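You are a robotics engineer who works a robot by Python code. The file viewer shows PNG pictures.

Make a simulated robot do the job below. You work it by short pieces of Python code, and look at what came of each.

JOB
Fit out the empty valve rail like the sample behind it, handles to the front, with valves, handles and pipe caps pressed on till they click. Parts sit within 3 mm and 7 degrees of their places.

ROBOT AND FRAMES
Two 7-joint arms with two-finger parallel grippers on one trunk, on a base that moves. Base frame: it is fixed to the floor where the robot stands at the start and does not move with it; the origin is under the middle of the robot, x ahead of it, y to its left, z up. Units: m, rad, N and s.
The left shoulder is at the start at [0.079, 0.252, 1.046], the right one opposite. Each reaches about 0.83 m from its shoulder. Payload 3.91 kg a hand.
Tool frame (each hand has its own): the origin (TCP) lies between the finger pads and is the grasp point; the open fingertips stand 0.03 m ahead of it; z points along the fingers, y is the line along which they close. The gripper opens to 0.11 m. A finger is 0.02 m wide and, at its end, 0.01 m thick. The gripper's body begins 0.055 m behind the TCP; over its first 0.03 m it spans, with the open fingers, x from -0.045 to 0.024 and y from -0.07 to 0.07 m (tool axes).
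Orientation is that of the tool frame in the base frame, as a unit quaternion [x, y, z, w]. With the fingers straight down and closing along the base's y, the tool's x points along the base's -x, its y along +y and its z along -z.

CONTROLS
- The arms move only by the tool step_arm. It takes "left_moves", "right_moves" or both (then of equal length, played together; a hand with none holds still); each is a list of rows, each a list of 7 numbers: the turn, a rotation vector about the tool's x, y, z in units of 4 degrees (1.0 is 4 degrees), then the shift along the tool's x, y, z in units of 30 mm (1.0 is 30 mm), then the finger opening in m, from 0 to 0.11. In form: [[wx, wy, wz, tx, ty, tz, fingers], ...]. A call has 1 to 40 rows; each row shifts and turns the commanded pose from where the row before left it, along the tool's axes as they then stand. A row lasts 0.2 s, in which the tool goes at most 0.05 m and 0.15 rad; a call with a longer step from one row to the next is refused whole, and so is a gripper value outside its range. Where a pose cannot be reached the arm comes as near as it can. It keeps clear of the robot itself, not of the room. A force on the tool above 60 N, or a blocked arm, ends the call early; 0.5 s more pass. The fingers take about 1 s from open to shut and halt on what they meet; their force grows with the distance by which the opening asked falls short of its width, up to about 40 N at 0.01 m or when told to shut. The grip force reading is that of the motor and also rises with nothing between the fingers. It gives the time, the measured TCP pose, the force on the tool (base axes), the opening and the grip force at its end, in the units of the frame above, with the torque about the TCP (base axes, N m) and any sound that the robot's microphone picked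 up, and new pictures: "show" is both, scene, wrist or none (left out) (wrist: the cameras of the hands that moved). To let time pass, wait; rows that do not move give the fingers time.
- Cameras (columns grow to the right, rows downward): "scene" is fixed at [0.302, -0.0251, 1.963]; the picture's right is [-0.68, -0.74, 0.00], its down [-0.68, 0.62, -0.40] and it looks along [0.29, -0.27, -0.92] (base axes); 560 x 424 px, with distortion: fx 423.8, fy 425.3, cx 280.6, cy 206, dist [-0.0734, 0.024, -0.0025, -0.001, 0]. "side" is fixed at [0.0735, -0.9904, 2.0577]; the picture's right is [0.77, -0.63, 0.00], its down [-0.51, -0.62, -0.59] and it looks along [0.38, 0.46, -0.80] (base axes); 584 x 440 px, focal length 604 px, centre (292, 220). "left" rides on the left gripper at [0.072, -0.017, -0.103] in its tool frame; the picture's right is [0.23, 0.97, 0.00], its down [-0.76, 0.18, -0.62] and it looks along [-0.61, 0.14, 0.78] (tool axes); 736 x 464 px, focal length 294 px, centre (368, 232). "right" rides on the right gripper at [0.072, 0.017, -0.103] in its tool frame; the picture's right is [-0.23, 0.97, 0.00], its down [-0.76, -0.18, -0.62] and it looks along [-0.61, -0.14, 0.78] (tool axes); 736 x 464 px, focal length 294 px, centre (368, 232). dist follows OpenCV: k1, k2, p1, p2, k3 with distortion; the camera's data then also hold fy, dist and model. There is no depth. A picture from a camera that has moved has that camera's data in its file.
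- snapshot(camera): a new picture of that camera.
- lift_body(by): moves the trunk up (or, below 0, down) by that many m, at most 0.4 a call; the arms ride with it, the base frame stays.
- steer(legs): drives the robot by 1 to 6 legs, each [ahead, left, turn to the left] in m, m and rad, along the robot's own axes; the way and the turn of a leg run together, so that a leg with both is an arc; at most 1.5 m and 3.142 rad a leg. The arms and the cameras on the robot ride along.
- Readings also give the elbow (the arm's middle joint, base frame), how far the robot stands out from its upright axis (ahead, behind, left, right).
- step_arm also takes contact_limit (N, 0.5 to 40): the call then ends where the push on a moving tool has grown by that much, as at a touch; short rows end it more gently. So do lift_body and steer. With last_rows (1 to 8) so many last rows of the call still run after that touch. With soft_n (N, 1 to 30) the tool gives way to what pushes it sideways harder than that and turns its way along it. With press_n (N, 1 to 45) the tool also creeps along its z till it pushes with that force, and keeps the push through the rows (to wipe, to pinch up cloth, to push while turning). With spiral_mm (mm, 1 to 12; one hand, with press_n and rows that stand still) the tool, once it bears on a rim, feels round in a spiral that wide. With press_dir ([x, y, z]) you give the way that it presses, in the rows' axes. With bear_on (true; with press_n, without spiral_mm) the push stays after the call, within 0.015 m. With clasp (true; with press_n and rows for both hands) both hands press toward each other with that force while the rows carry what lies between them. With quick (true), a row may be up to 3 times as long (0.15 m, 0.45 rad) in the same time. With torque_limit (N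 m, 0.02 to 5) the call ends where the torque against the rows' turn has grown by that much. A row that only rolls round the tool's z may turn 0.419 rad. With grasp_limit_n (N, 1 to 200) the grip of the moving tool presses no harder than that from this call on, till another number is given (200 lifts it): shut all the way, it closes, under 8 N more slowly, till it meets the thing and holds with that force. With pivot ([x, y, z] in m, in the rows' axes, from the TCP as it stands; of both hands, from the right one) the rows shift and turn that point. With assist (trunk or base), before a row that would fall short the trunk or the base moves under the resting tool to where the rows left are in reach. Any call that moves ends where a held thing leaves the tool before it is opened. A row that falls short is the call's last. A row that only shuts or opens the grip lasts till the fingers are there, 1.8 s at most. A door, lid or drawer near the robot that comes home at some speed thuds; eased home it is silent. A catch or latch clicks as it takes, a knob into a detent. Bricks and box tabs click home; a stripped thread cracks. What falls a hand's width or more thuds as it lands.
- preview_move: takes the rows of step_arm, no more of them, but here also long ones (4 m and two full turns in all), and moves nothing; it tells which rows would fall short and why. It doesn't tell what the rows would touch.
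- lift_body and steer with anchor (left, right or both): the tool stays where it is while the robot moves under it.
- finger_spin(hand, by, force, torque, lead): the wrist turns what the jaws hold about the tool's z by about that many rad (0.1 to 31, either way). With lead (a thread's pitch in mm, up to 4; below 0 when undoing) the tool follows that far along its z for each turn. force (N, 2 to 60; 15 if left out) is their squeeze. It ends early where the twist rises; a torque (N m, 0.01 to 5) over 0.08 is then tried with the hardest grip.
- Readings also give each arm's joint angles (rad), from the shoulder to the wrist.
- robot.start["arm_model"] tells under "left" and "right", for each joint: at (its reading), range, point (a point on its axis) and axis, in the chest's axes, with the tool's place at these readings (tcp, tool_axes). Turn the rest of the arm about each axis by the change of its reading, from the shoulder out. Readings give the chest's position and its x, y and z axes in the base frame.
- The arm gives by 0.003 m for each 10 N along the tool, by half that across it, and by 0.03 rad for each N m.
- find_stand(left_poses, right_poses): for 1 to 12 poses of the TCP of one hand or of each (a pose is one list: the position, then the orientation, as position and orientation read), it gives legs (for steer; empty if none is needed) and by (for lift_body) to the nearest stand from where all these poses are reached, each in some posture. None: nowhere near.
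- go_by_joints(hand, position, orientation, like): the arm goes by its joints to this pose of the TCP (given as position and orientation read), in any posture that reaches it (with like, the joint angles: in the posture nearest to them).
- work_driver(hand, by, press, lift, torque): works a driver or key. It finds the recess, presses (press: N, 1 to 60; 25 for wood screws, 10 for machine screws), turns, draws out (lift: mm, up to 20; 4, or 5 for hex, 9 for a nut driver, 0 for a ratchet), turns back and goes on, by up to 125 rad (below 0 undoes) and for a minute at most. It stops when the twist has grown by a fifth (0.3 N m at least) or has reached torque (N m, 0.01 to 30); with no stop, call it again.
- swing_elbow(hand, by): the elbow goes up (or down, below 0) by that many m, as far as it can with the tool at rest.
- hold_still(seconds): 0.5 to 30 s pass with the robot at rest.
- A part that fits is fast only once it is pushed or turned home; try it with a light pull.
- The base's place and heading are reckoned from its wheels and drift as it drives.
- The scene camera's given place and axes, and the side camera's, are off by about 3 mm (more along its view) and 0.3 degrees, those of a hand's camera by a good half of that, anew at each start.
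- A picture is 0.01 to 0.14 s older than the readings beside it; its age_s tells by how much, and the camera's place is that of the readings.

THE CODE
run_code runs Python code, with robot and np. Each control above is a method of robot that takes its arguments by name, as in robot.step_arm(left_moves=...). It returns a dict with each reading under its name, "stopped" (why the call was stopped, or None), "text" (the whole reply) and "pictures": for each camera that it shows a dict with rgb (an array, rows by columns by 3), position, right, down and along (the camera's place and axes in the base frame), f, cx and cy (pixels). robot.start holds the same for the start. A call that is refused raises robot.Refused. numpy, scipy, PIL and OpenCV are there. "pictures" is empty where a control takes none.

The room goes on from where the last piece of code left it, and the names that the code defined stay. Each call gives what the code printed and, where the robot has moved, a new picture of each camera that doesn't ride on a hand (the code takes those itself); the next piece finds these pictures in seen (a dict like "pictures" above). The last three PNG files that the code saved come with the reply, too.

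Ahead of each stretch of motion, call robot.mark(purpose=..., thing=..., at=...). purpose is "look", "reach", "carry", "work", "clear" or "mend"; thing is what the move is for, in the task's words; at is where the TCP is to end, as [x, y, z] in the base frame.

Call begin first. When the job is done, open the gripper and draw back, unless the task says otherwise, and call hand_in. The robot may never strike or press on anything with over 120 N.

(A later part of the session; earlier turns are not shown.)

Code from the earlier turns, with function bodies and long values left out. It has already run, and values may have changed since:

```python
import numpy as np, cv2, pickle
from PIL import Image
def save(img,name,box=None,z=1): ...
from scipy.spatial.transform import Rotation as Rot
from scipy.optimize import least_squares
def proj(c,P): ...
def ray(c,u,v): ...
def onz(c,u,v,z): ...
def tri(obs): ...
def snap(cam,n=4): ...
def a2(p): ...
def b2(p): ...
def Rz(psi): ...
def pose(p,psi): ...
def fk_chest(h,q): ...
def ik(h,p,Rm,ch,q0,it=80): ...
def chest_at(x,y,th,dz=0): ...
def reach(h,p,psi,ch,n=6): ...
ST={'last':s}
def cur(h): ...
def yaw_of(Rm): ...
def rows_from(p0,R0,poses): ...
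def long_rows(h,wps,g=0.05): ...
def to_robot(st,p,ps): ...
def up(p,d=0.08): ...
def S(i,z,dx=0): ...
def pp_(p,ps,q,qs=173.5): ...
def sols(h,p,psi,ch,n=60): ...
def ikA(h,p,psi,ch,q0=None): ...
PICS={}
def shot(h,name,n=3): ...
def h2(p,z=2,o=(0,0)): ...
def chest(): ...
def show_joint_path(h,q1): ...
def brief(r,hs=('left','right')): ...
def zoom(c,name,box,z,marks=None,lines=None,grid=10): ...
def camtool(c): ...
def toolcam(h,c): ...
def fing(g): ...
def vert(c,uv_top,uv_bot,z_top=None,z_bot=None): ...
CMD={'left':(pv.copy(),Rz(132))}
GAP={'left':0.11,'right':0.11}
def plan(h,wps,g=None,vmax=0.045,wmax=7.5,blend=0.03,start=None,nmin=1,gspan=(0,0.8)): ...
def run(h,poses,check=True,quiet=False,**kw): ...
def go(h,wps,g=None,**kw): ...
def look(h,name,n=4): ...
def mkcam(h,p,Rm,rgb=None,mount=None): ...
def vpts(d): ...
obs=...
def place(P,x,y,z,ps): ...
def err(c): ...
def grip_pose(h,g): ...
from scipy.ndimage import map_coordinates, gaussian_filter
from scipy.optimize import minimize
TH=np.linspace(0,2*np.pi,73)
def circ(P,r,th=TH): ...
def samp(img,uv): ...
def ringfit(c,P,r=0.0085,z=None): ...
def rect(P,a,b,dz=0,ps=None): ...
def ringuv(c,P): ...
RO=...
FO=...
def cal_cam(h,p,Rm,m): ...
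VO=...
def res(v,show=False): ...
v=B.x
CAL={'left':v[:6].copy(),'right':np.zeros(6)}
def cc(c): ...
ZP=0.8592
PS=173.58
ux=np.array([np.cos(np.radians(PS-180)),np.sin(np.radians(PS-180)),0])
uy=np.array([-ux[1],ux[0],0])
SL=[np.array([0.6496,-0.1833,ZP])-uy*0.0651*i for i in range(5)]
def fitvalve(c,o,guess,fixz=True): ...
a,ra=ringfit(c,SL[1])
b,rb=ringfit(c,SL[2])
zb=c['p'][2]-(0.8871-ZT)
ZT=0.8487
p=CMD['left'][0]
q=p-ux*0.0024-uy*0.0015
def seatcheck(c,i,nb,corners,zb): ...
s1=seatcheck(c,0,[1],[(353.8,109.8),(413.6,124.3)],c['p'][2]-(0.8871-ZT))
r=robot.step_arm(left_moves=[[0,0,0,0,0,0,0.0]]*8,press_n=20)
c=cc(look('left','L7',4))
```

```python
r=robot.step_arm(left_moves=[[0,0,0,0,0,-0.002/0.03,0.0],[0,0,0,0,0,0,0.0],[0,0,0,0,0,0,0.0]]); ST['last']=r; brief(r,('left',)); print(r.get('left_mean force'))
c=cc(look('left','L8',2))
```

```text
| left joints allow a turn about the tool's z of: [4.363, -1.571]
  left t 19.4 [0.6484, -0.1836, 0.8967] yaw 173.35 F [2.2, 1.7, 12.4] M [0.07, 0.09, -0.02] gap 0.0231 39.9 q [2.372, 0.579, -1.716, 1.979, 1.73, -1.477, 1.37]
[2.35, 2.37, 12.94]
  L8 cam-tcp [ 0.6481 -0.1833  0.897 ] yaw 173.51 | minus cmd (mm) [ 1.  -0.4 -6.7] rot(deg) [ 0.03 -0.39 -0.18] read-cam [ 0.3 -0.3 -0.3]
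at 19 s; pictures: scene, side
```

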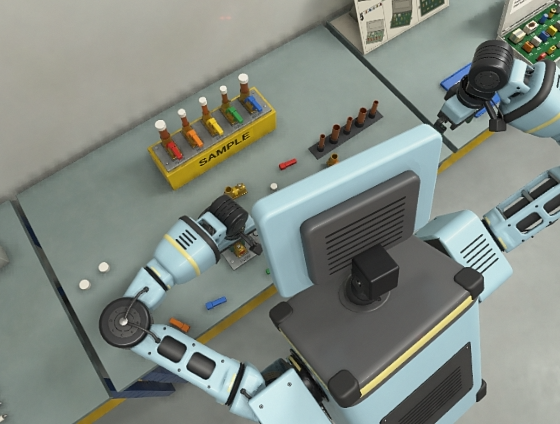

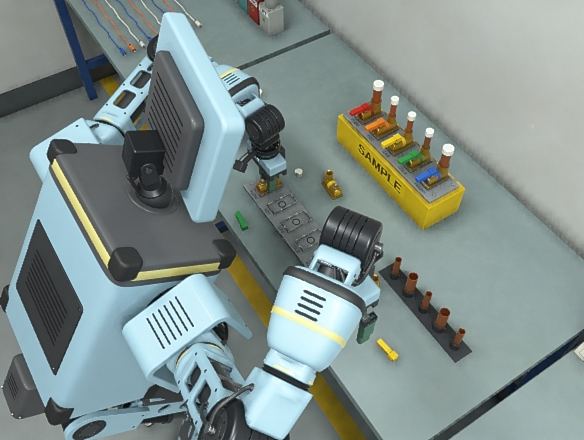

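```python
r=robot.step_arm(left_moves=[[0,0,0,0,0,-0.0035/0.03,0.0]]*2+[[0,0,0,0,0,0,0.0]]*2); ST['last']=r; brief(r,('left',)); print(r.get('left_mean force'))
c=cc(look('left','L8',2))
```

```text
| left joints allow a turn about the tool's z of: [4.363, -1.571]
  left t 20.3 [0.6484, -0.1836, 0.8967] yaw 173.35 F [3.7, -0.1, -0.1] M [-0.06, -0.05, 0.02] gap 0.0231 40.6 q [2.372, 0.579, -1.714, 1.983, 1.73, -1.478, 1.372]
[2.72, 0.23, -0.77]
  L8 cam-tcp [ 0.648  -0.1833  0.897 ] yaw 173.51 | minus cmd (mm) [ 1.  -0.4 -6.7] rot(deg) [ 0.02 -0.39 -0.18] read-cam [ 0.4 -0.3 -0.3]
at 20 s; pictures: scene, side
```

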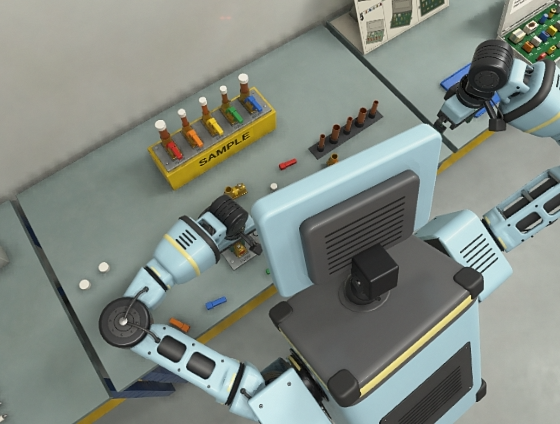

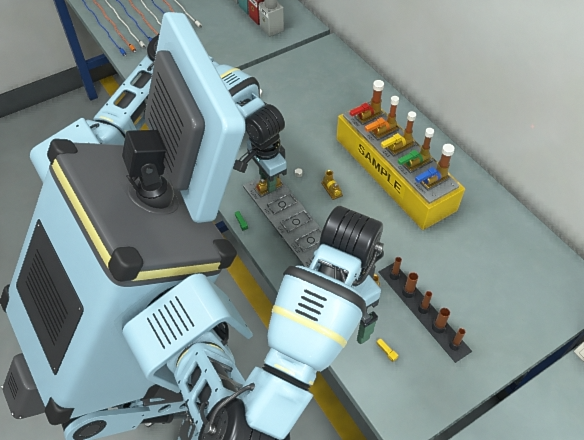

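```python
r=robot.step_arm(left_moves=[[0,0,0,0,0,-0.0035/0.03,0.0]]+[[0,0,0,0,0,0,0.0]]*2); ST['last']=r; brief(r,('left',)); print(r.get('left_mean force'))
c=cc(look('left','L8',2))
```

```text
| left joints allow a turn about the tool's z of: [4.363, -1.571]
  left t 21.0 [0.6484, -0.1836, 0.8967] yaw 173.35 F [3.2, -1.0, -10.5] M [-0.07, -0.13, 0.02] gap 0.0231 39.9 q [2.372, 0.581, -1.712, 1.984, 1.73, -1.478, 1.374]
[2.78, -0.89, -9.14]
  L8 cam-tcp [ 0.6481 -0.1833  0.8971] yaw 173.51 | minus cmd (mm) [ 1.1 -0.4 -6.6] rot(deg) [ 0.03 -0.38 -0.18] read-cam [ 0.3 -0.3 -0.4]
at 21 s; pictures: scene, side
```

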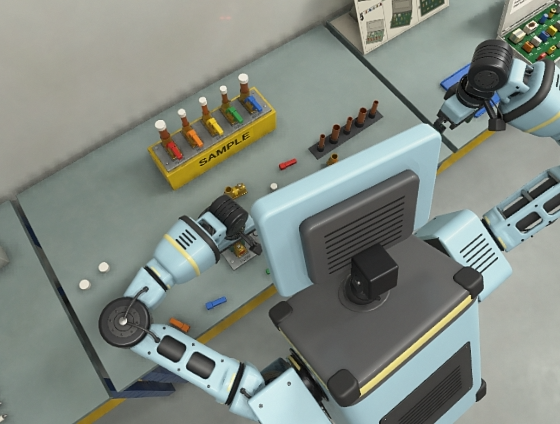

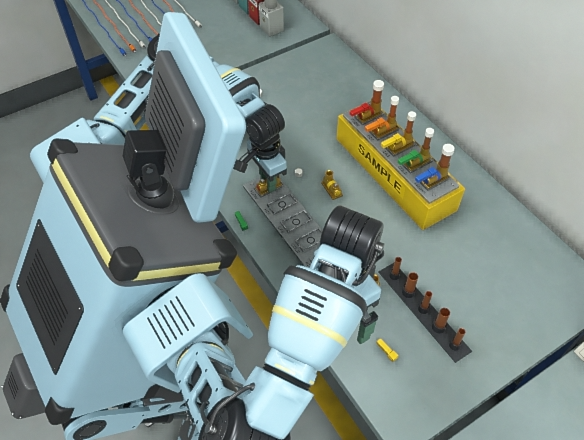

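```python
print(v[46:52].reshape(2,3))
CMD['left']=(np.r_[CMD['left'][0][:2],0.9005],CMD['left'][1])
def release(h,g,wps,g2=None,purpose='reach',thing='',what='',rise=None,**kw):
    """open, draw straight up, then flow on to the next hover"""
    robot.mark(purpose='clear',thing=what,at=[float(x) for x in wps[0][0]])
    run(h,[(CMD[h][0],CMD[h][1],g)],check=False,quiet=True)
    robot.mark(purpose=purpose,thing=thing,at=[float(x) for x in wps[-1][0]])
    return go(h,wps,g2,**kw)
p=CMD['left'][0]; gv=np.array([0.7105,0.1825,0.93])
r=release('left',0.045,[([p[0],p[1],0.975],PS),([gv[0],gv[1],0.965],147),(gv,147)],0.055,thing='green valve',what='red valve')
c=cc(look('left','G1',4)); zoom(c,'a.png',(290,70,450,270),5.5)
```

```text
[[601.9347 155.5037 234.1065]
 [708.5716 182.0832 147.3604]]
  | left joints allow a turn about the tool's z of: [2.793, -2.967]
  left t 25.0 [0.7093, 0.1833, 0.9303] yaw 147.37 F [0.0, -0.8, 0.0] M [0.0, 0.04, 0.01] gap 0.0543 0.1 q [2.407, 1.33, -1.674, 1.698, 1.653, -1.71, -0.094]
  G1 cam-tcp [0.7091 0.1829 0.931 ] yaw 147.41 | minus cmd (mm) [-1.4  0.4  1. ] rot(deg) [-0.01 -0.12 -0.41] read-cam [ 0.2  0.4 -0.7]
at 25 s; pictures: scene, side, a.png
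```

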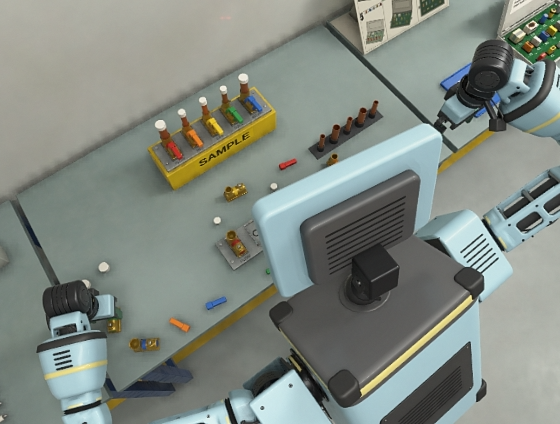

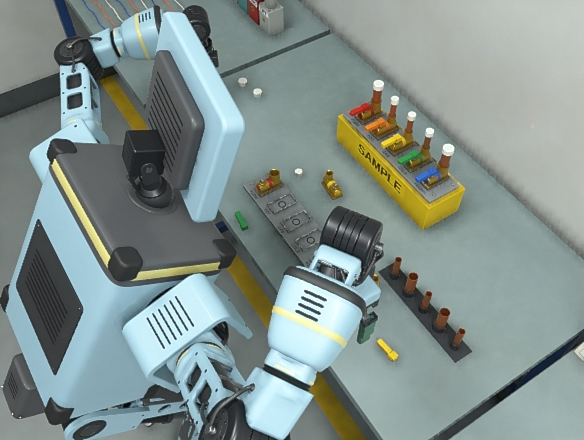

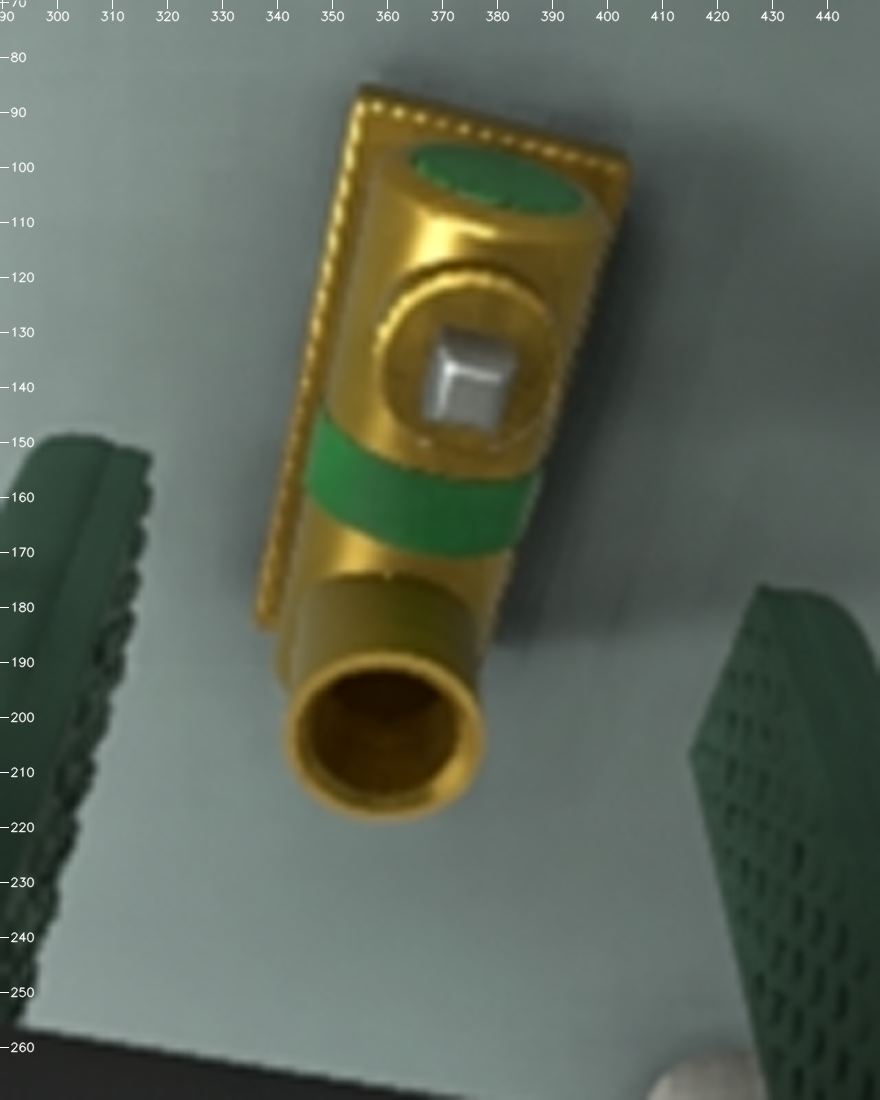

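```python
def ringuv2(n,i):
    c=cc(PICS[n]); Q,_=ringfit(c,SL[i]); return proj(c,Q)[0]
RO=RO[:9]+[(n,i,ringuv2(n,i)) for n in ('L5','L6','L7') for i in (1,2)]
names=['L0','L1','L2','L3','L4','L5','L6','L7','G1']; NN=len(names)
VO['G1']=dict(A=(354.3,88),B=(404.3,100),C=(336,183.5),stem=(375.3,142),sock=(359.7,203.5),boss=(375,135),disc=(380,102.2),Ab=(355.2,84.8),Bb=(403.2,96.8))
VO['L7']=dict(A=(352.8,115.6),B=(415,130.2),stem=(379.5,188.6),boss=(379,179.4),disc=(384.8,134.5))
def res(v):
    m=v[:6]; w,dl,tz=v[6:9]; rail=v[9:14]; dims=v[14:24]; vz=v[24]; vp=v[25:28]; vp3=v[28:31]; oth=v[31:37].reshape(2,3); nz=v[37:].reshape(NN,3); out=[]
    C={}
    for k,n in enumerate(names):
        p,Rm=camtool(PICS[n]); p=(p+PICS[n]['tcp'])/2; C[n]=cal_cam('left',p+nz[k]/1000,Rm,m)
    out+=list(m[:3]/1.7)+list(m[3:]/0.17)+[(w-10)/.7,dl/.5,(tz-30)/.5,(rail[4]-65)/.1,(rail[2]-vz-10)/.4]+list(nz.ravel()/.5)
    tc=cal_cam('left',np.zeros(3),np.eye(3),m)
    for g,sy,sx,uv in FO['left']: out+=list((proj(tc,[sx*w/1000,sy*(g/2+dl/1000),tz/1000])[0]-uv)/.4)
    for n,i,uv in RO: out+=list((proj(C[n],place([0,-i*rail[4]/1000,0],*rail[:3]/1000,rail[3]))[0]-uv)/.3)
    V=vpts(dims/1000)
    for n,o in VO.items():
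        q={'L3':vp3,'G1':oth[1],'L7':(rail[0],rail[1],rail[3]+180)}.get(n,vp); z=rail[2] if n=='L7' else vz
        for k,uv in o.items(): out+=list((proj(C[n],place(V[k],q[0]/1000,q[1]/1000,z/1000,q[2]))[0]-uv)/.5)
    out+=list((vp3-vp)/[.5,.5,1])
    for j in (0,1):
        for k,uv in obs[2+j][1].items(): out+=list((proj(C['L0'],place(V[k],oth[j,0]/1000,oth[j,1]/1000,vz/1000,oth[j,2]))[0]-uv)/.6)
    return np.array(out)
x0=np.r_[v[:31],v[46:52],np.zeros(3*NN)]
B=least_squares(res,x0); v2=B.x; sd=np.sqrt(np.diag(np.linalg.inv(B.jac.T@B.jac)))
print('mount',v2[:6].round(2),sd[:6].round(2)); print('finger',v2[6:9].round(2)); print('rail',v2[9:14].round(2),sd[9:14].round(2)); print('dims',v2[14:24].round(1),'table',v2[24].round(1),sd[24].round(1)); print(v2[25:37].round(1)); print(v2[37:].reshape(NN,3).round(2).tolist()); print(np.sqrt(np.mean(B.fun**2)))
```

```text
mount [-0.2  -0.95 -1.43 -0.16 -0.11 -0.22] [0.4  0.19 0.74 0.05 0.09 0.06]
finger [ 9.77  0.75 30.12]
rail [ 649.22 -183.62  859.39   -6.39   65.02] [0.4  0.25 0.77 0.09 0.08]
dims [ 62.7  29.1   7.   17.   41.4  33.5 -18.2  45.9  29.8  17.1] table 849.6 0.8
[785.4 -12.3 133.5 785.6 -11.9 133.7 602.4 156.5 234.  708.8 182.4 147.4]
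[[0.04, 0.07, 0.03], [0.07, 0.3, 0.32], [-0.2, -0.15, -0.26], [-0.18, -0.41, -0.05], [-0.2, -0.39, -0.21], [-0.13, 0.33, -0.08], [0.69, 0.25, -0.2], [-0.42, -0.1, 0.27], [0.34, 0.09, 0.17]]
0.6195709651950926
at 25 s; pictures: none, as the robot has not moved
```

```python
CAL['left']=v2[:6].copy(); ZP=0.8594; ZT=0.8494; VD=v2[14:24]/1000; PS=173.6
ux=np.array([np.cos(np.radians(PS-180)),np.sin(np.radians(PS-180)),0]); uy=np.array([-ux[1],ux[0],0])
SL=[np.array([0.6492,-0.1836,ZP])-uy*0.065*i for i in range(5)]
def cc(c):
    p,Rm=camtool(c); p=(p+c['tcp'])/2; d=cal_cam(c['hand'],p,Rm,CAL[c['hand']]); d['rgb']=c['rgb']; d['p']=p; d['R']=Rm; return d
def seg(a,b,n=25): return np.linspace(a,b,n)
def edgefit(c,fn,x0,step,sigs=(2.5,1.4,0.8)):
    img=c['rgb'].astype(float); x=np.array(x0,float); step=np.array(step,float)
    for sg in sigs:
        gx=[gaussian_filter(img[...,k],sg,order=(0,1)) for k in range(3)]; gy=[gaussian_filter(img[...,k],sg,order=(1,0)) for k in range(3)]
        def cost(y):
            tot=0;n=0
            for cv in fn(x+y*step):
                uv=proj(c,cv); t=np.gradient(uv,axis=0); t/=np.linalg.norm(t,axis=1)[:,None]+1e-9
                g=np.sqrt(sum((samp(gx[k],uv)*t[:,1]-samp(gy[k],uv)*t[:,0])**2 for k in range(3))); tot+=np.sqrt(g).sum(); n+=len(g)
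            return -tot/n
        k=len(x); r=minimize(cost,np.zeros(k),method='Nelder-Mead',options=dict(initial_simplex=np.r_[np.zeros((1,k)),np.eye(k)*sg/2],xatol=.01,fatol=1e-4,maxiter=1500)); x=x+r.x*step
    return x,-r.fun
def valve_curves(x,z,rs=None,held=False,h='left'):
    L_,W,t,xs,zs,zb,xk,zk,xd,zd=VD; sg=1 if h=='left' else -1
    cv=[seg((L_/2,-W/2+.002,0),(L_/2,W/2-.002,0)),seg((L_/2-.002,sg*(W/2+.0003),t/2),(.014 if held else -L_/2+.003,sg*(W/2+.0003),t/2)),np.stack([xd+0*TH,.009*np.cos(TH),zd+.009*np.sin(TH)],1)]
    if rs and not held: cv.append(circ((xk,0,zk),rs))
    return [place(k,x[0],x[1],z,x[2]) for k in cv]
def valvefit(c,P,ps,rs=None,held=False,h='left',name='a.png'):
    x,sc_=edgefit(c,lambda x:valve_curves(x,P[2],rs,held,h),[P[0],P[1],ps],[.001,.001,1e-3 if held else 1.5])
    ls=valve_curves(x,P[2],rs,held,h)+[place(rect((VD[3],0,VD[4]),.004,.004,0,0),x[0],x[1],P[2],x[2])]
    zoom(c,name,(290,70,450,270),4.5,lines=ls); Q=np.array([x[0],x[1],P[2]])
    print('  valve',Q,'yaw %.2f'%x[2],'score %.2f'%sc_,'in tool',(c['R'].T@(Q-c['p'])*1000).round(2)); return Q,x[2]
c=cc(PICS['L7']); valvefit(c,SL[0],PS,held=True,name='b.png'); print(c['R'].T@(SL[0]-c['p'])*1000)
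c=cc(PICS['G1']); Q,yv=valvefit(c,[0.7088,0.1824,ZT],147.4,0.010)
```

```text
valve [ 0.6491 -0.184   0.8594] yaw 172.79 score 4.69 in tool [-0.73 -0.42 37.49]
[-0.745  -0.0334 37.4927]
  valve [0.7083 0.1822 0.8494] yaw 147.32 score 4.62 in tool [ 0.46 -1.33 81.23]
at 25 s; pictures: b.png, a.png
```

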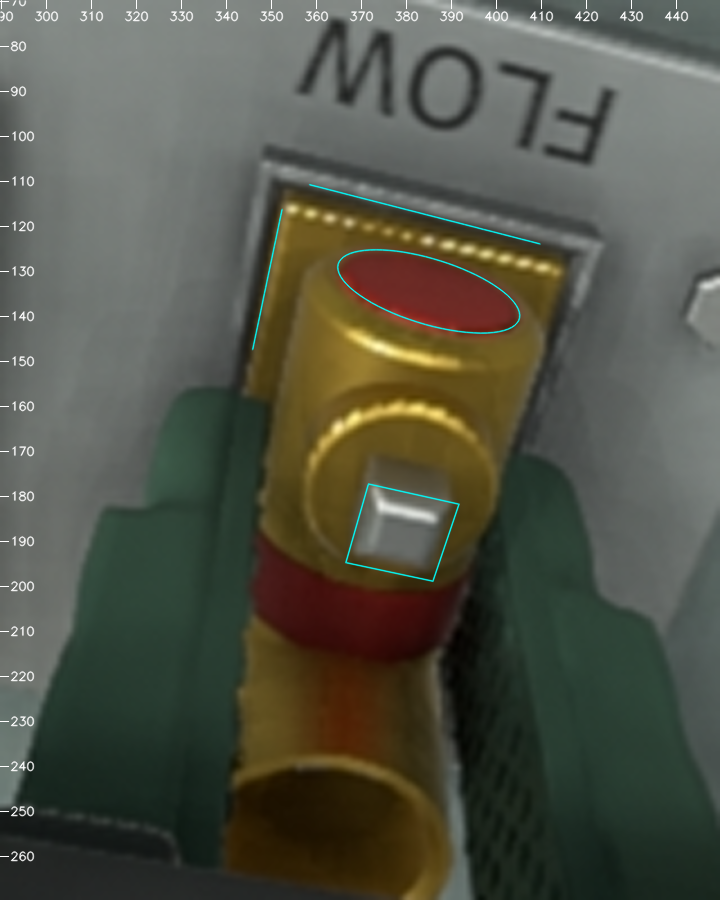

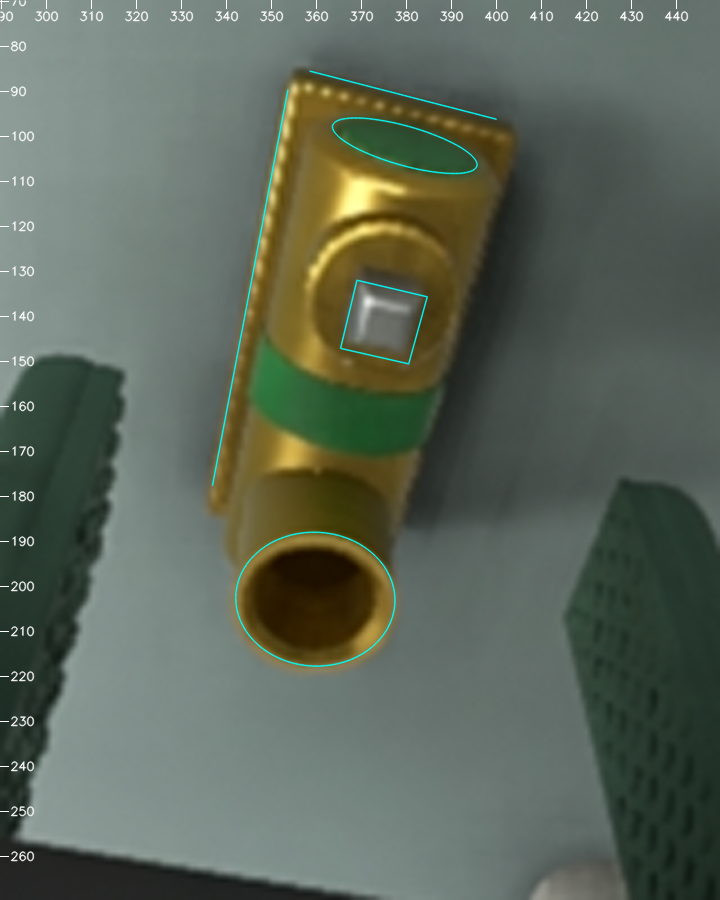

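```python
def valvefit(c,P,ps,rs=None,held=False,h='left',name='a.png'):
    if held:
        x,sc_=edgefit(c,lambda x:valve_curves([x[0],x[1],ps],P[2],rs,held,h),[P[0],P[1]],[.001,.001]); x=np.r_[x,ps]
    else: x,sc_=edgefit(c,lambda x:valve_curves(x,P[2],rs,held,h),[P[0],P[1],ps],[.001,.001,1.5])
    ls=valve_curves(x,P[2],rs,held,h)+[place(rect((VD[3],0,VD[4]),.004,.004,0,0),x[0],x[1],P[2],x[2])]
    zoom(c,name,(290,70,450,270),4.5,lines=ls); Q=np.array([x[0],x[1],P[2]])
    print('  valve',Q,'yaw %.2f'%x[2],'score %.2f'%sc_,'in tool',(c['R'].T@(Q-c['p'])*1000).round(2)); return Q,x[2]
def fl(p): return [round(float(x),4) for x in p]
HELD={}
def pick(h,c,target,yaw,thing,g_open,name,**kw):
    """target: where the TCP should be, in the frame of picture c"""
    t=CMD[h][0]+(np.array(target)-c['p']); t[2]=CMD[h][0][2]+target[2]-(2*c['p'][2]+CMD[h][0][2])/3
    y=yaw_of(CMD[h][1])+((yaw-yaw_of(c['R'])+180)%360-180)
    robot.mark(purpose='reach',thing=thing,at=fl(target))
    ps=plan(h,[(t,y)],g_open,nmin=4); ps.append((ps[-1][0],ps[-1][1],0.0)); run(h,ps,**kw)
    return cc(look(h,name,4))
def carry(h,dest,ztr,thing,final,yaw=None,turn=None,**kw):
    p=CMD[h][0]; y0=yaw_of(CMD[h][1]); y1=PS if yaw is None else yaw
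    robot.mark(purpose='carry',thing=thing,at=fl(final))
    return go(h,[([p[0],p[1],ztr],y0),([dest[0],dest[1],ztr],y1),(dest,y1)],**kw)
c=pick('left',c,[Q[0],Q[1],0.888],yv,'green valve',0.045,'G2')
Q,_=valvefit(c,np.r_[c['p'][:2],ZT],yaw_of(c['R']),held=True,name='b.png'); HELD['left']=c['R'].T@(Q-c['p'])
d=SL[3]-Rz(PS)@HELD['left']
carry('left',d+[0,0,0.011],0.968,'green valve',d)
c=cc(look('left','G3',4)); save(c['rgb'],'c.png',None,2)
Q,_=valvefit(c,c['p']+c['R']@HELD['left'],yaw_of(c['R']),held=True)
for j in (2,4): 
    a,ra=ringfit(c,SL[j]); s4=a+uy*0.065*(j-3); print(j,s4,ra,'valve to seat',((s4-Q)@ux*1000).round(2),((s4-Q)@uy*1000).round(2))
```

```text
| left joints allow a turn about the tool's z of: [2.793, -2.967]
  left t 26.9 [0.7099, 0.1816, 0.8869] yaw 146.90 F [-0.5, 0.1, -0.7] M [-0.01, 0.04, -0.01] gap 0.0233 40.0 q [2.316, 1.347, -1.693, 1.728, 1.614, -1.606, -0.093]
  G2 cam-tcp [0.7088 0.182  0.8872] yaw 146.89 | minus cmd (mm) [-0.8  0.5 -0.3] rot(deg) [ 0.03 -0.13  0.03] read-cam [ 1.1 -0.4 -0.3]
  valve [0.7093 0.1818 0.8494] yaw 146.89 score 4.30 in tool [ 0.11 -0.03 37.67]
  | left joints allow a turn about the tool's z of: [4.363, -1.571]
  left t 31.0 [0.6289, -0.3801, 0.9095] yaw 173.58 F [0.2, -0.1, -2.8] M [-0.01, -0.04, 0.03] gap 0.0232 40.2 q [2.37, -0.007, -1.679, 1.511, 1.801, -1.482, 1.489]
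  G3 cam-tcp [ 0.6274 -0.379   0.909 ] yaw 173.65 | minus cmd (mm) [-0.2 -1.6  0.9] rot(deg) [-0.24 -0.07 -0.05] read-cam [ 1.5 -1.1  0.5]
  valve [ 0.6276 -0.3795  0.8716] yaw 173.65 score 3.80 in tool [ 0.61 -0.23 37.67]
2 [ 0.628  -0.3774  0.8594] 8.597980754411486 valve to seat 0.2 2.14
4 [ 0.6281 -0.378   0.8594] 8.605297223136244 valve to seat 0.34 1.6
at 31 s; pictures: scene, side, b.png, c.png, a.png
```

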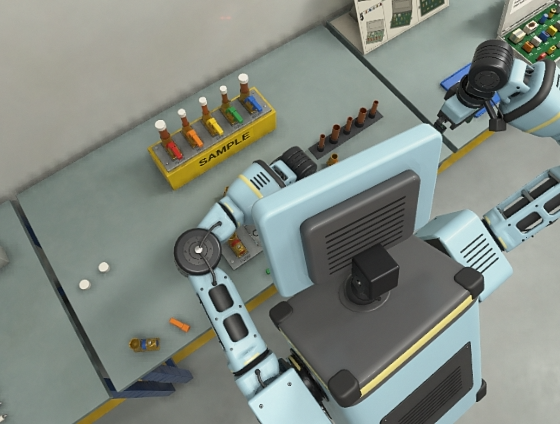

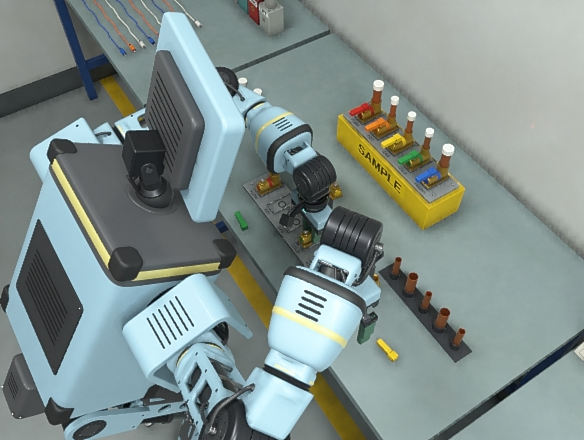

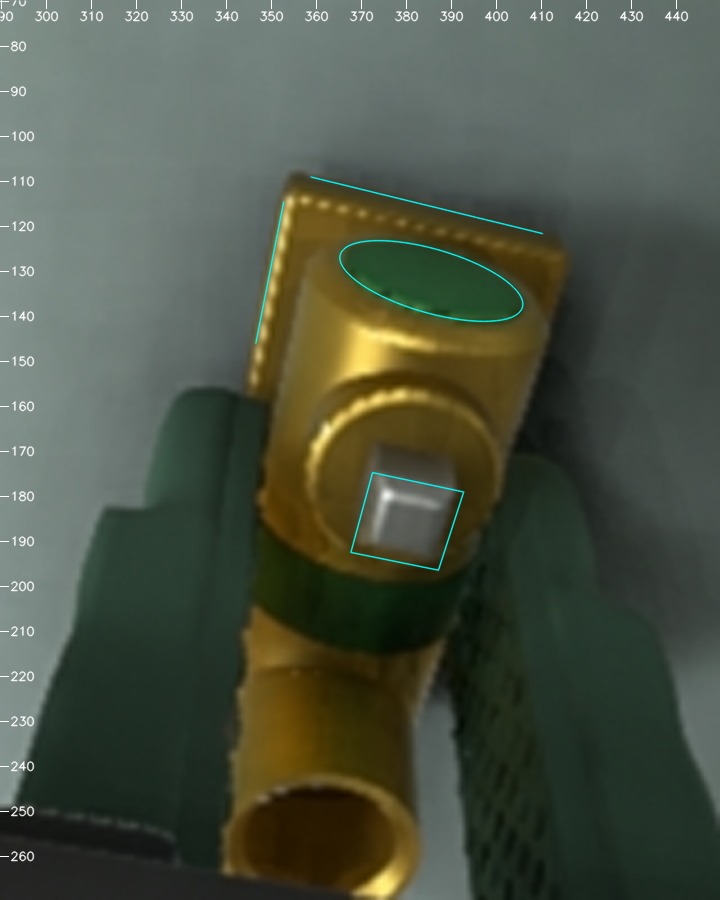

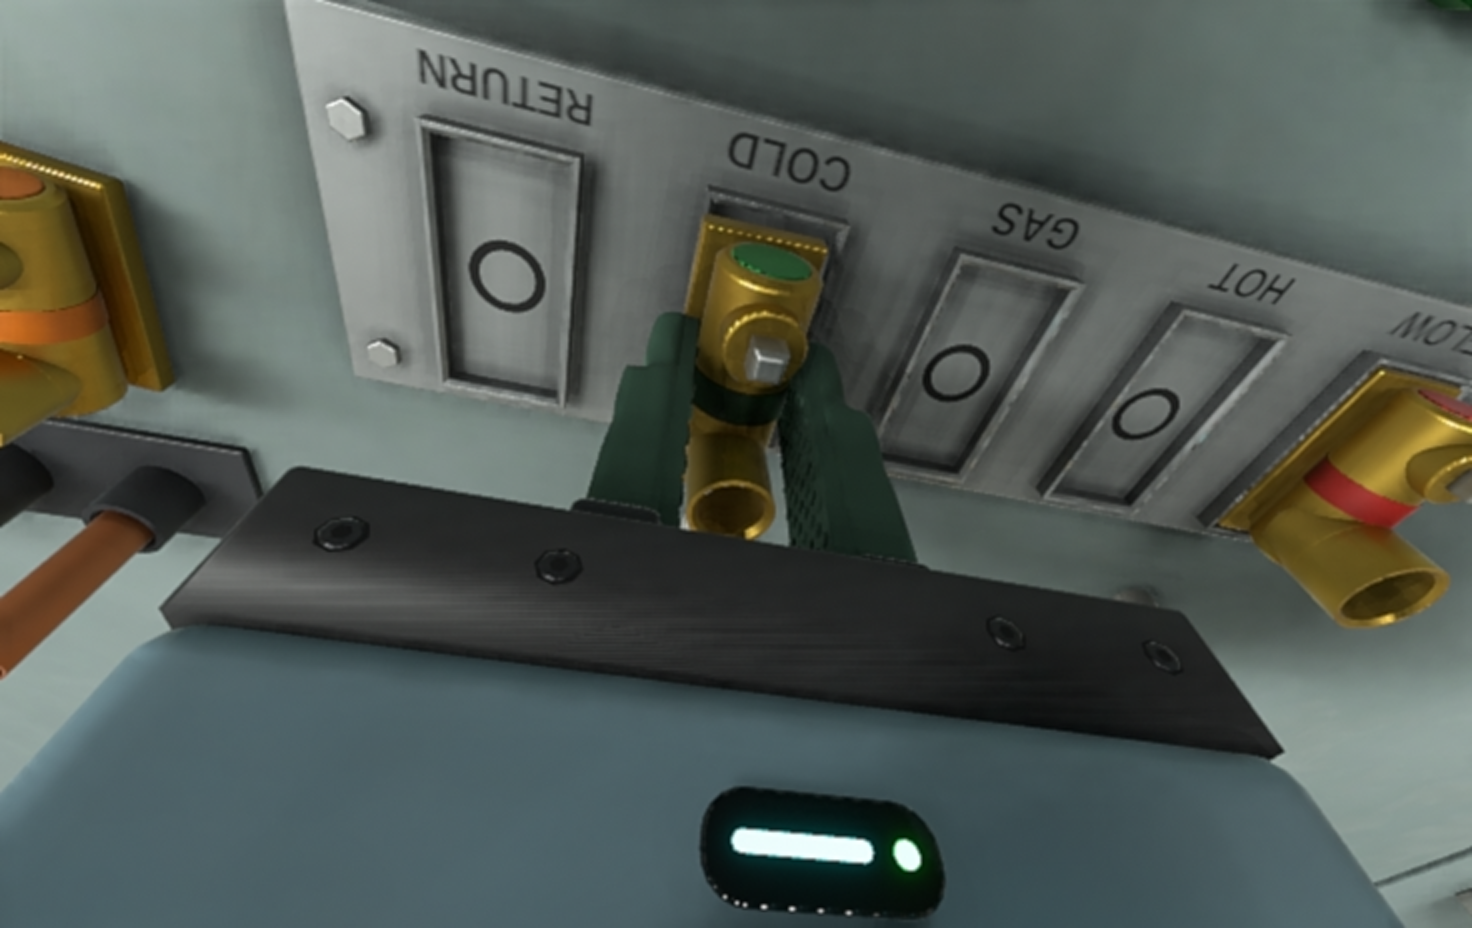

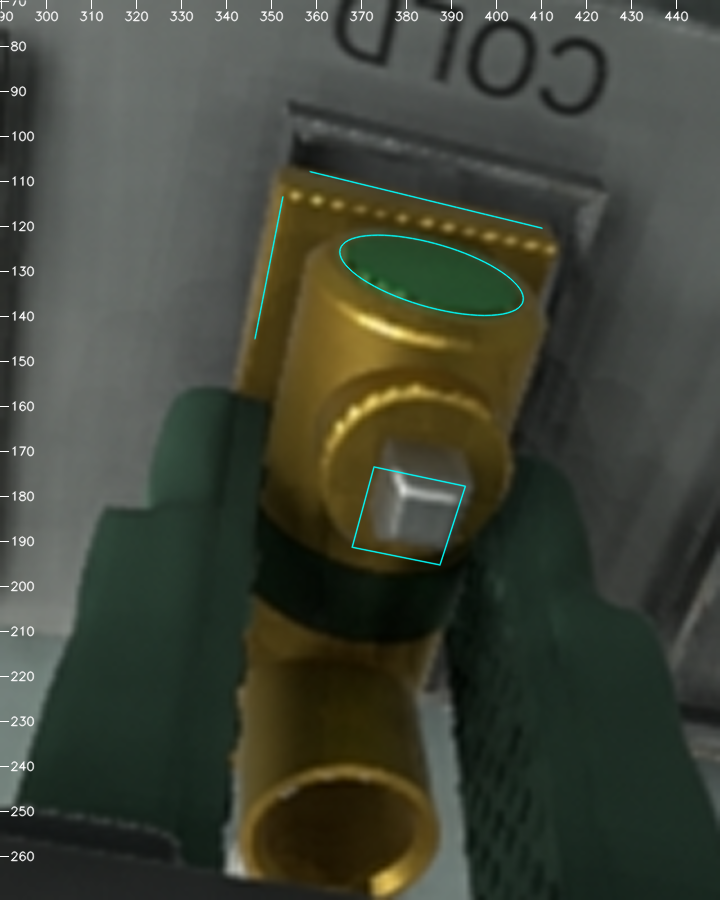

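```python
def zimg(c,box,z,**kw): return zoom(c,'/tmp/t.png',box,z,**kw)
Image.fromarray(np.hstack([zimg(PICS['G2'],(335,95,425,272),7),zimg(PICS['G3'],(335,95,425,272),7)])).save('a.png')
```

```text
at 31 s; pictures: t.png, a.png
```

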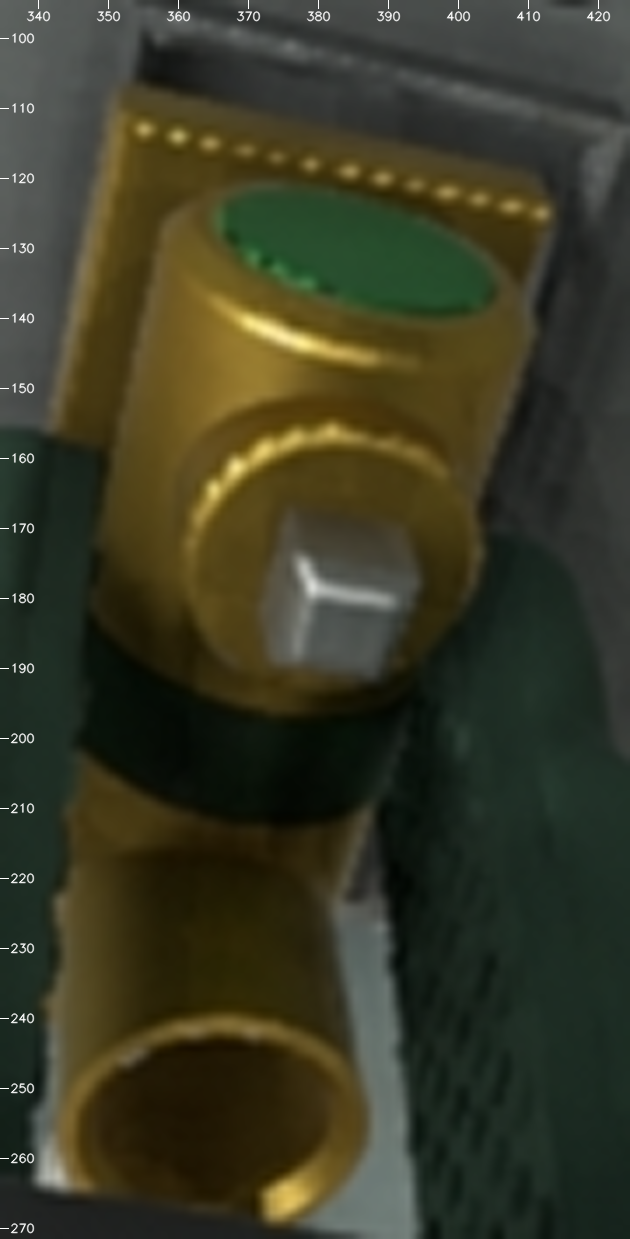

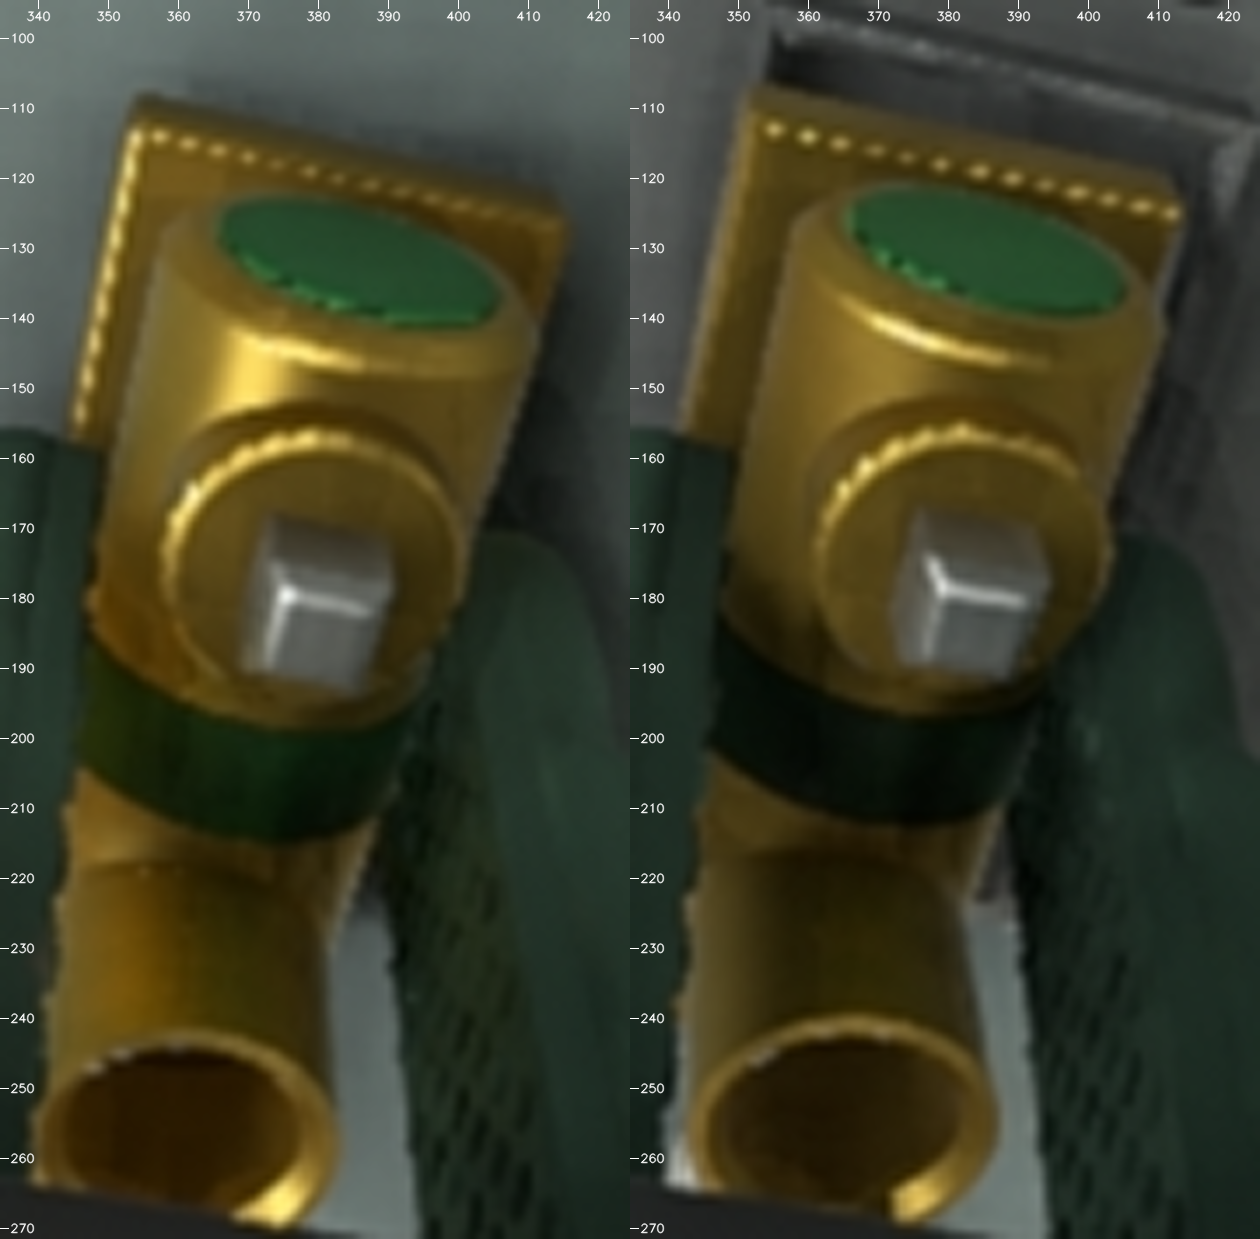

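```python
def inhand(h,P0,shifts):
    """P0: valve origin in tool frame at the grip. shifts: feature -> pixel shift. Returns R (valve->tool), origin."""
    tc=cal_cam(h,np.zeros(3),np.eye(3),CAL[h]); V=vpts(VD); F=np.diag([1,-1,-1.]); ax=P0+F@[0,0,VD[9]]
    def tf(x):
        Rr=Rot.from_rotvec(np.radians(x[3:])).as_matrix(); return Rr@F, ax+Rr@(P0-ax)+x[:3]/1000
    def f(x):
        Rv,o=tf(x); return np.r_[np.concatenate([(proj(tc,o+Rv@V[k])[0]-proj(tc,P0+F@V[k])[0]-d)/.3 for k,d in shifts.items()]),x/[1,.3,1,10,3,1]]
    r=least_squares(f,np.zeros(6)); print('  slip mm',r.x[:3].round(2),'rot deg',r.x[3:].round(2),'res',np.std(r.fun).round(2)); return tf(r.x)
Rv,o=inhand('left',HELD['left'],dict(A=(-1.9,-1.3),B=(-2.1,-2.3),disc=(-.3,-1.7),boss=(2.6,-1.5),stem=(3.3,-1.8),sock=(4.3,-2.2)))
print(o*1000)
```

```text
slip mm [ 0.18 -0.05  1.45] rot deg [ 3.69 -0.11 -0.15] res 0.73
[ 0.2573 -1.1814 39.0889]
at 31 s; pictures: none, as the robot has not moved
```

```python
def lin(h,p1,R1,n,g=None):
    p0,R0=CMD[h]; w=Rot.from_matrix(R0.T@R1).as_rotvec(); g=GAP[h] if g is None else g
    return [(p0+(p1-p0)*k/n,R0@Rot.from_rotvec(w*k/n).as_matrix(),g) for k in range(1,n+1)]
def Rup(ps): return Rot.from_euler('z',ps,degrees=True).as_matrix()
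def align(h,c,Rv,o,P,ps,n=3):
    """bring the held thing's frame (Rv,o in the tool) to point P (picture frame), upright with heading ps"""
    Rt=Rup(ps)@Rv.T; pt=P-Rt@o; dR=c['R'].T@Rt
    return run(h,lin(h,CMD[h][0]+(pt-c['p']),CMD[h][1]@dR,n))
def seatpos(c,i,nb): return np.mean([ringfit(c,SL[j])[0]+uy*0.065*(j-i) for j in nb],0)
s4=seatpos(c,3,[2,4])
r=align('left',c,Rv,o,s4+[0,0,0.0065],PS)
c=cc(look('left','G4',4)); s4=seatpos(c,3,[2,4]); Q=c['p']+c['R']@o; print('to seat',((s4-Q)@ux*1000).round(2),((s4-Q)@uy*1000).round(2),(Q-s4)[2])
zoom(c,'a.png',(335,85,430,272),6)
```

```text
| left joints allow a turn about the tool's z of: [4.363, -1.571]
  left t 32.0 [0.6275, -0.3789, 0.904] yaw 173.47 F [0.7, 0.1, -2.8] M [-0.01, 0.04, -0.01] gap 0.0232 39.9 q [2.372, -0.038, -1.696, 1.477, 1.81, -1.524, 1.482]
  G4 cam-tcp [ 0.6262 -0.3777  0.906 ] yaw 173.54 | minus cmd (mm) [-1.4 -0.8  2.1] rot(deg) [-0.06  0.12 -0.14] read-cam [ 1.3 -1.2 -2. ]
to seat -0.03 -0.7 0.006498829466417333
at 32 s; pictures: scene, side, a.png
```

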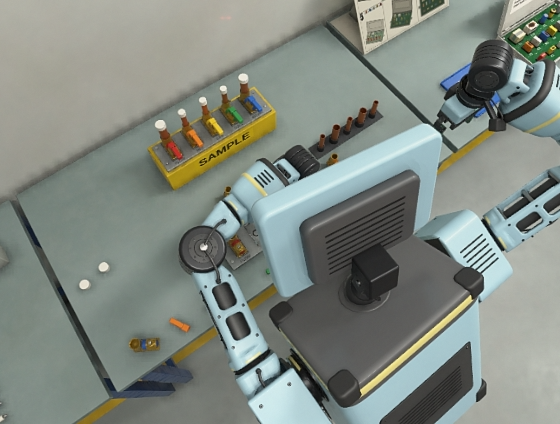

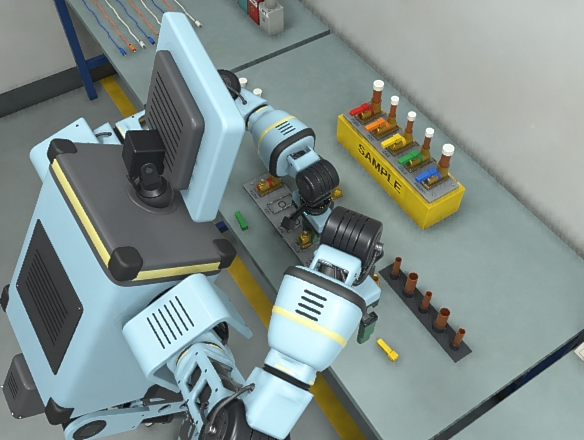

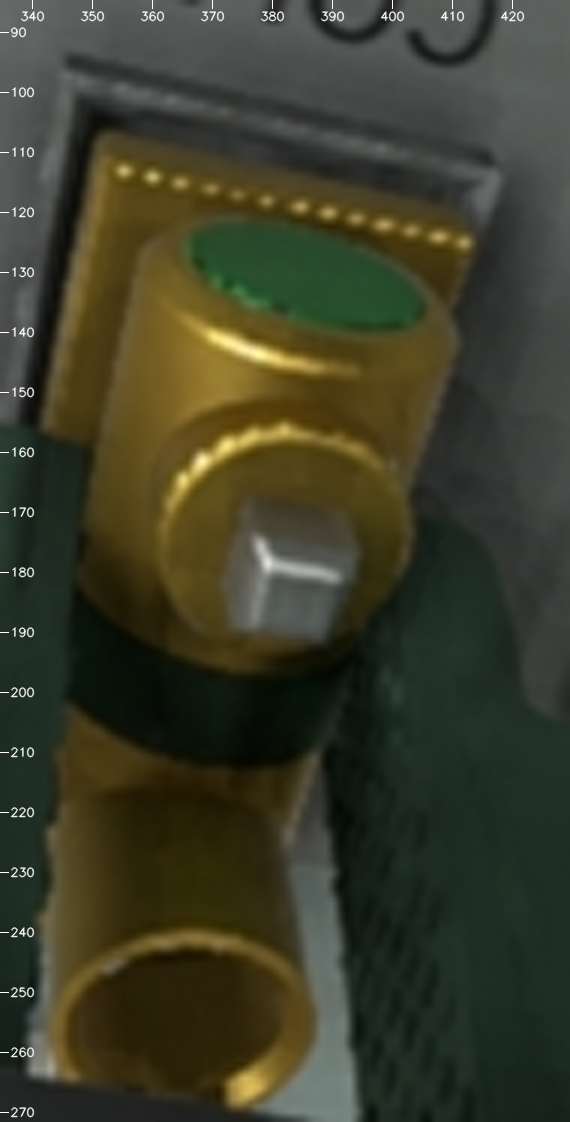

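```python
def press(h,F=20,n=8,shift=(0,0,0),**kw):
    p,Rm=CMD[h]; d=Rm.T@[0,0,-1.]; t=Rm.T@np.array(shift,float)/0.03
    rows=[[0,0,0,*map(float,t),GAP[h]]]+[[0,0,0,0,0,0,GAP[h]]]*(n-1)
    r=robot.step_arm(**{h+'_moves':rows},press_n=F,press_dir=[float(x) for x in d],**kw); ST['last']=r; brief(r,(h,)); CMD[h]=(p+shift,Rm); return r
def pull(h,d):
    p,Rm=CMD[h]; t=Rm.T@[0,0,d/3]/0.03
    r=robot.step_arm(**{h+'_moves':[[0,0,0,*map(float,t),GAP[h]]]*3+[[0,0,0,0,0,0,GAP[h]]]*2}); ST['last']=r; brief(r,(h,)); print('  mean force',r.get(h+'_mean force')); return r
robot.mark(purpose='work',thing='green valve',at=fl(CMD['left'][0]-[0,0,.0065]))
r=press('left',20,8,-uy*0.0005)
c=cc(look('left','G5',3)); zoom(c,'a.png',(335,85,430,272),6)
```

```text
| left joints allow a turn about the tool's z of: [4.363, -1.571] / heard: snap
  left t 33.8 [0.6278, -0.3797, 0.9005] yaw 173.58 F [-2.9, 0.3, 19.6] M [0.26, -0.01, 0.05] gap 0.0232 40.0 q [2.361, -0.044, -1.702, 1.475, 1.796, -1.52, 1.485]
  G5 cam-tcp [ 0.6256 -0.3778  0.8989] yaw 173.59 | minus cmd (mm) [-2.  -0.4 -4.9] rot(deg) [-0.29 -0.07 -0.2 ] read-cam [ 2.2 -1.9  1.6]
at 34 s; pictures: scene, side, a.png
```

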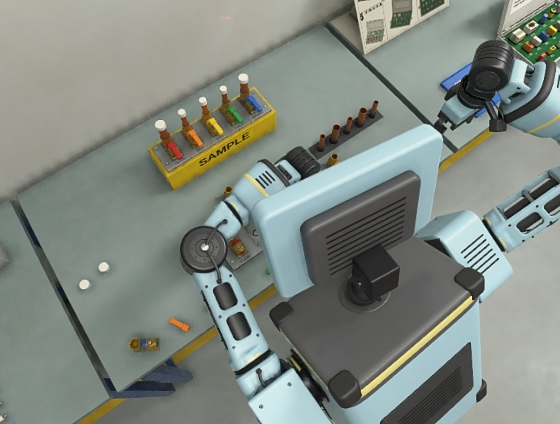

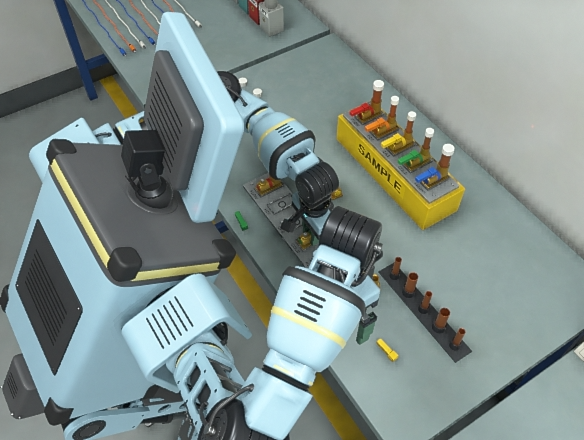

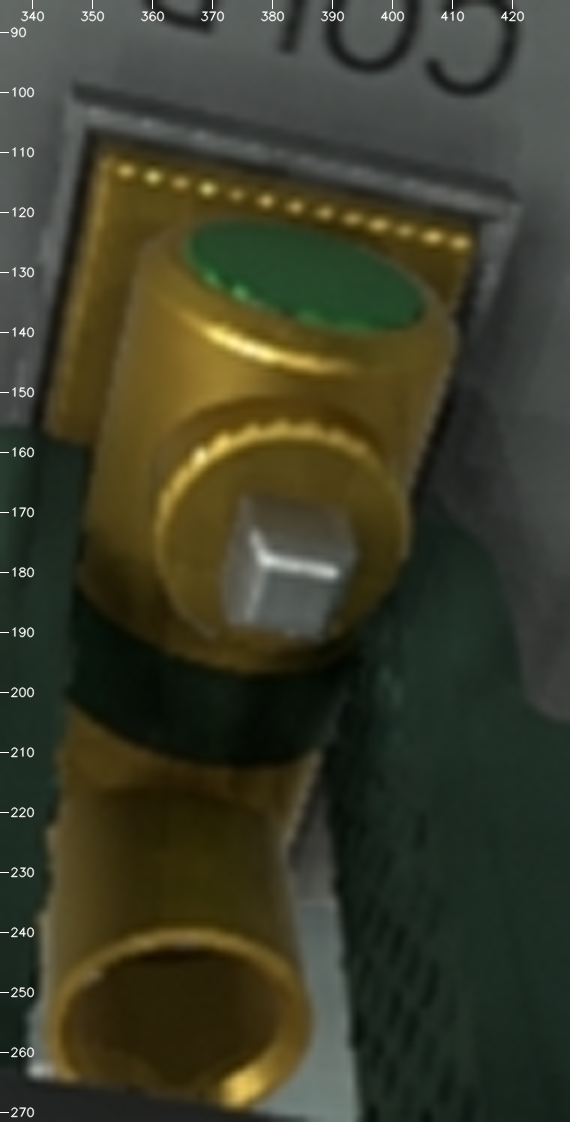

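```python
def pullcheck(h,k=2000.,want=7.5):
    z0=ST['last'][h+'_position'][2]; F=ST['last'][h+'_contact_force'][2]
    r=pull(h,(F+want)/k); F1=r[h+'_mean force'][2]; z1=r[h+'_position'][2]
    CMD[h]=(np.r_[CMD[h][0][:2],(z0+z1)/2-F1/k],CMD[h][1]); return F1,z1-z0
F1,dz=pullcheck('left'); print(F1,dz)
if F1<-5 and abs(dz)<0.002:
    p=CMD['left'][0]; bv=np.array([0.6024,0.1565,0.932])
    r=release('left',0.045,[([p[0],p[1],0.975],PS),([bv[0],bv[1],0.965],234),(bv,234)],0.055,thing='blue valve',what='green valve')
    c=cc(look('left','B1',4)); Q,yv=valvefit(c,[0.6024,0.1565,ZT],234,0.0135)
```

```text
| left joints allow a turn about the tool's z of: [4.363, -1.571]
  left t 34.9 [0.6278, -0.3797, 0.9005] yaw 173.58 F [-1.2, -2.5, -8.9] M [0.04, -0.15, 0.06] gap 0.0232 39.7 q [2.361, -0.04, -1.698, 1.482, 1.794, -1.522, 1.491]
  mean force [-2.99, -2.24, -9.3]
-9.3 0.0
  | left joints allow a turn about the tool's z of: [4.538, -1.396]
  left t 39.7 [0.6022, 0.1568, 0.9283] yaw 234.26 F [0.6, 1.0, -0.7] M [-0.01, 0.01, 0.02] gap 0.0552 0.1 q [2.447, 1.583, -1.641, 2.14, 1.695, -1.768, 1.621]
  B1 cam-tcp [0.6001 0.1568 0.9293] yaw 234.25 | minus cmd (mm) [-2.3  0.3 -2.7] rot(deg) [-0.13  0.09 -0.25] read-cam [ 2.1  0.  -1. ]
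  valve [0.6023 0.1546 0.8494] yaw 234.40 score 4.71 in tool [ 1.   -2.42 79.41]
at 40 s; pictures: scene, side, a.png
```

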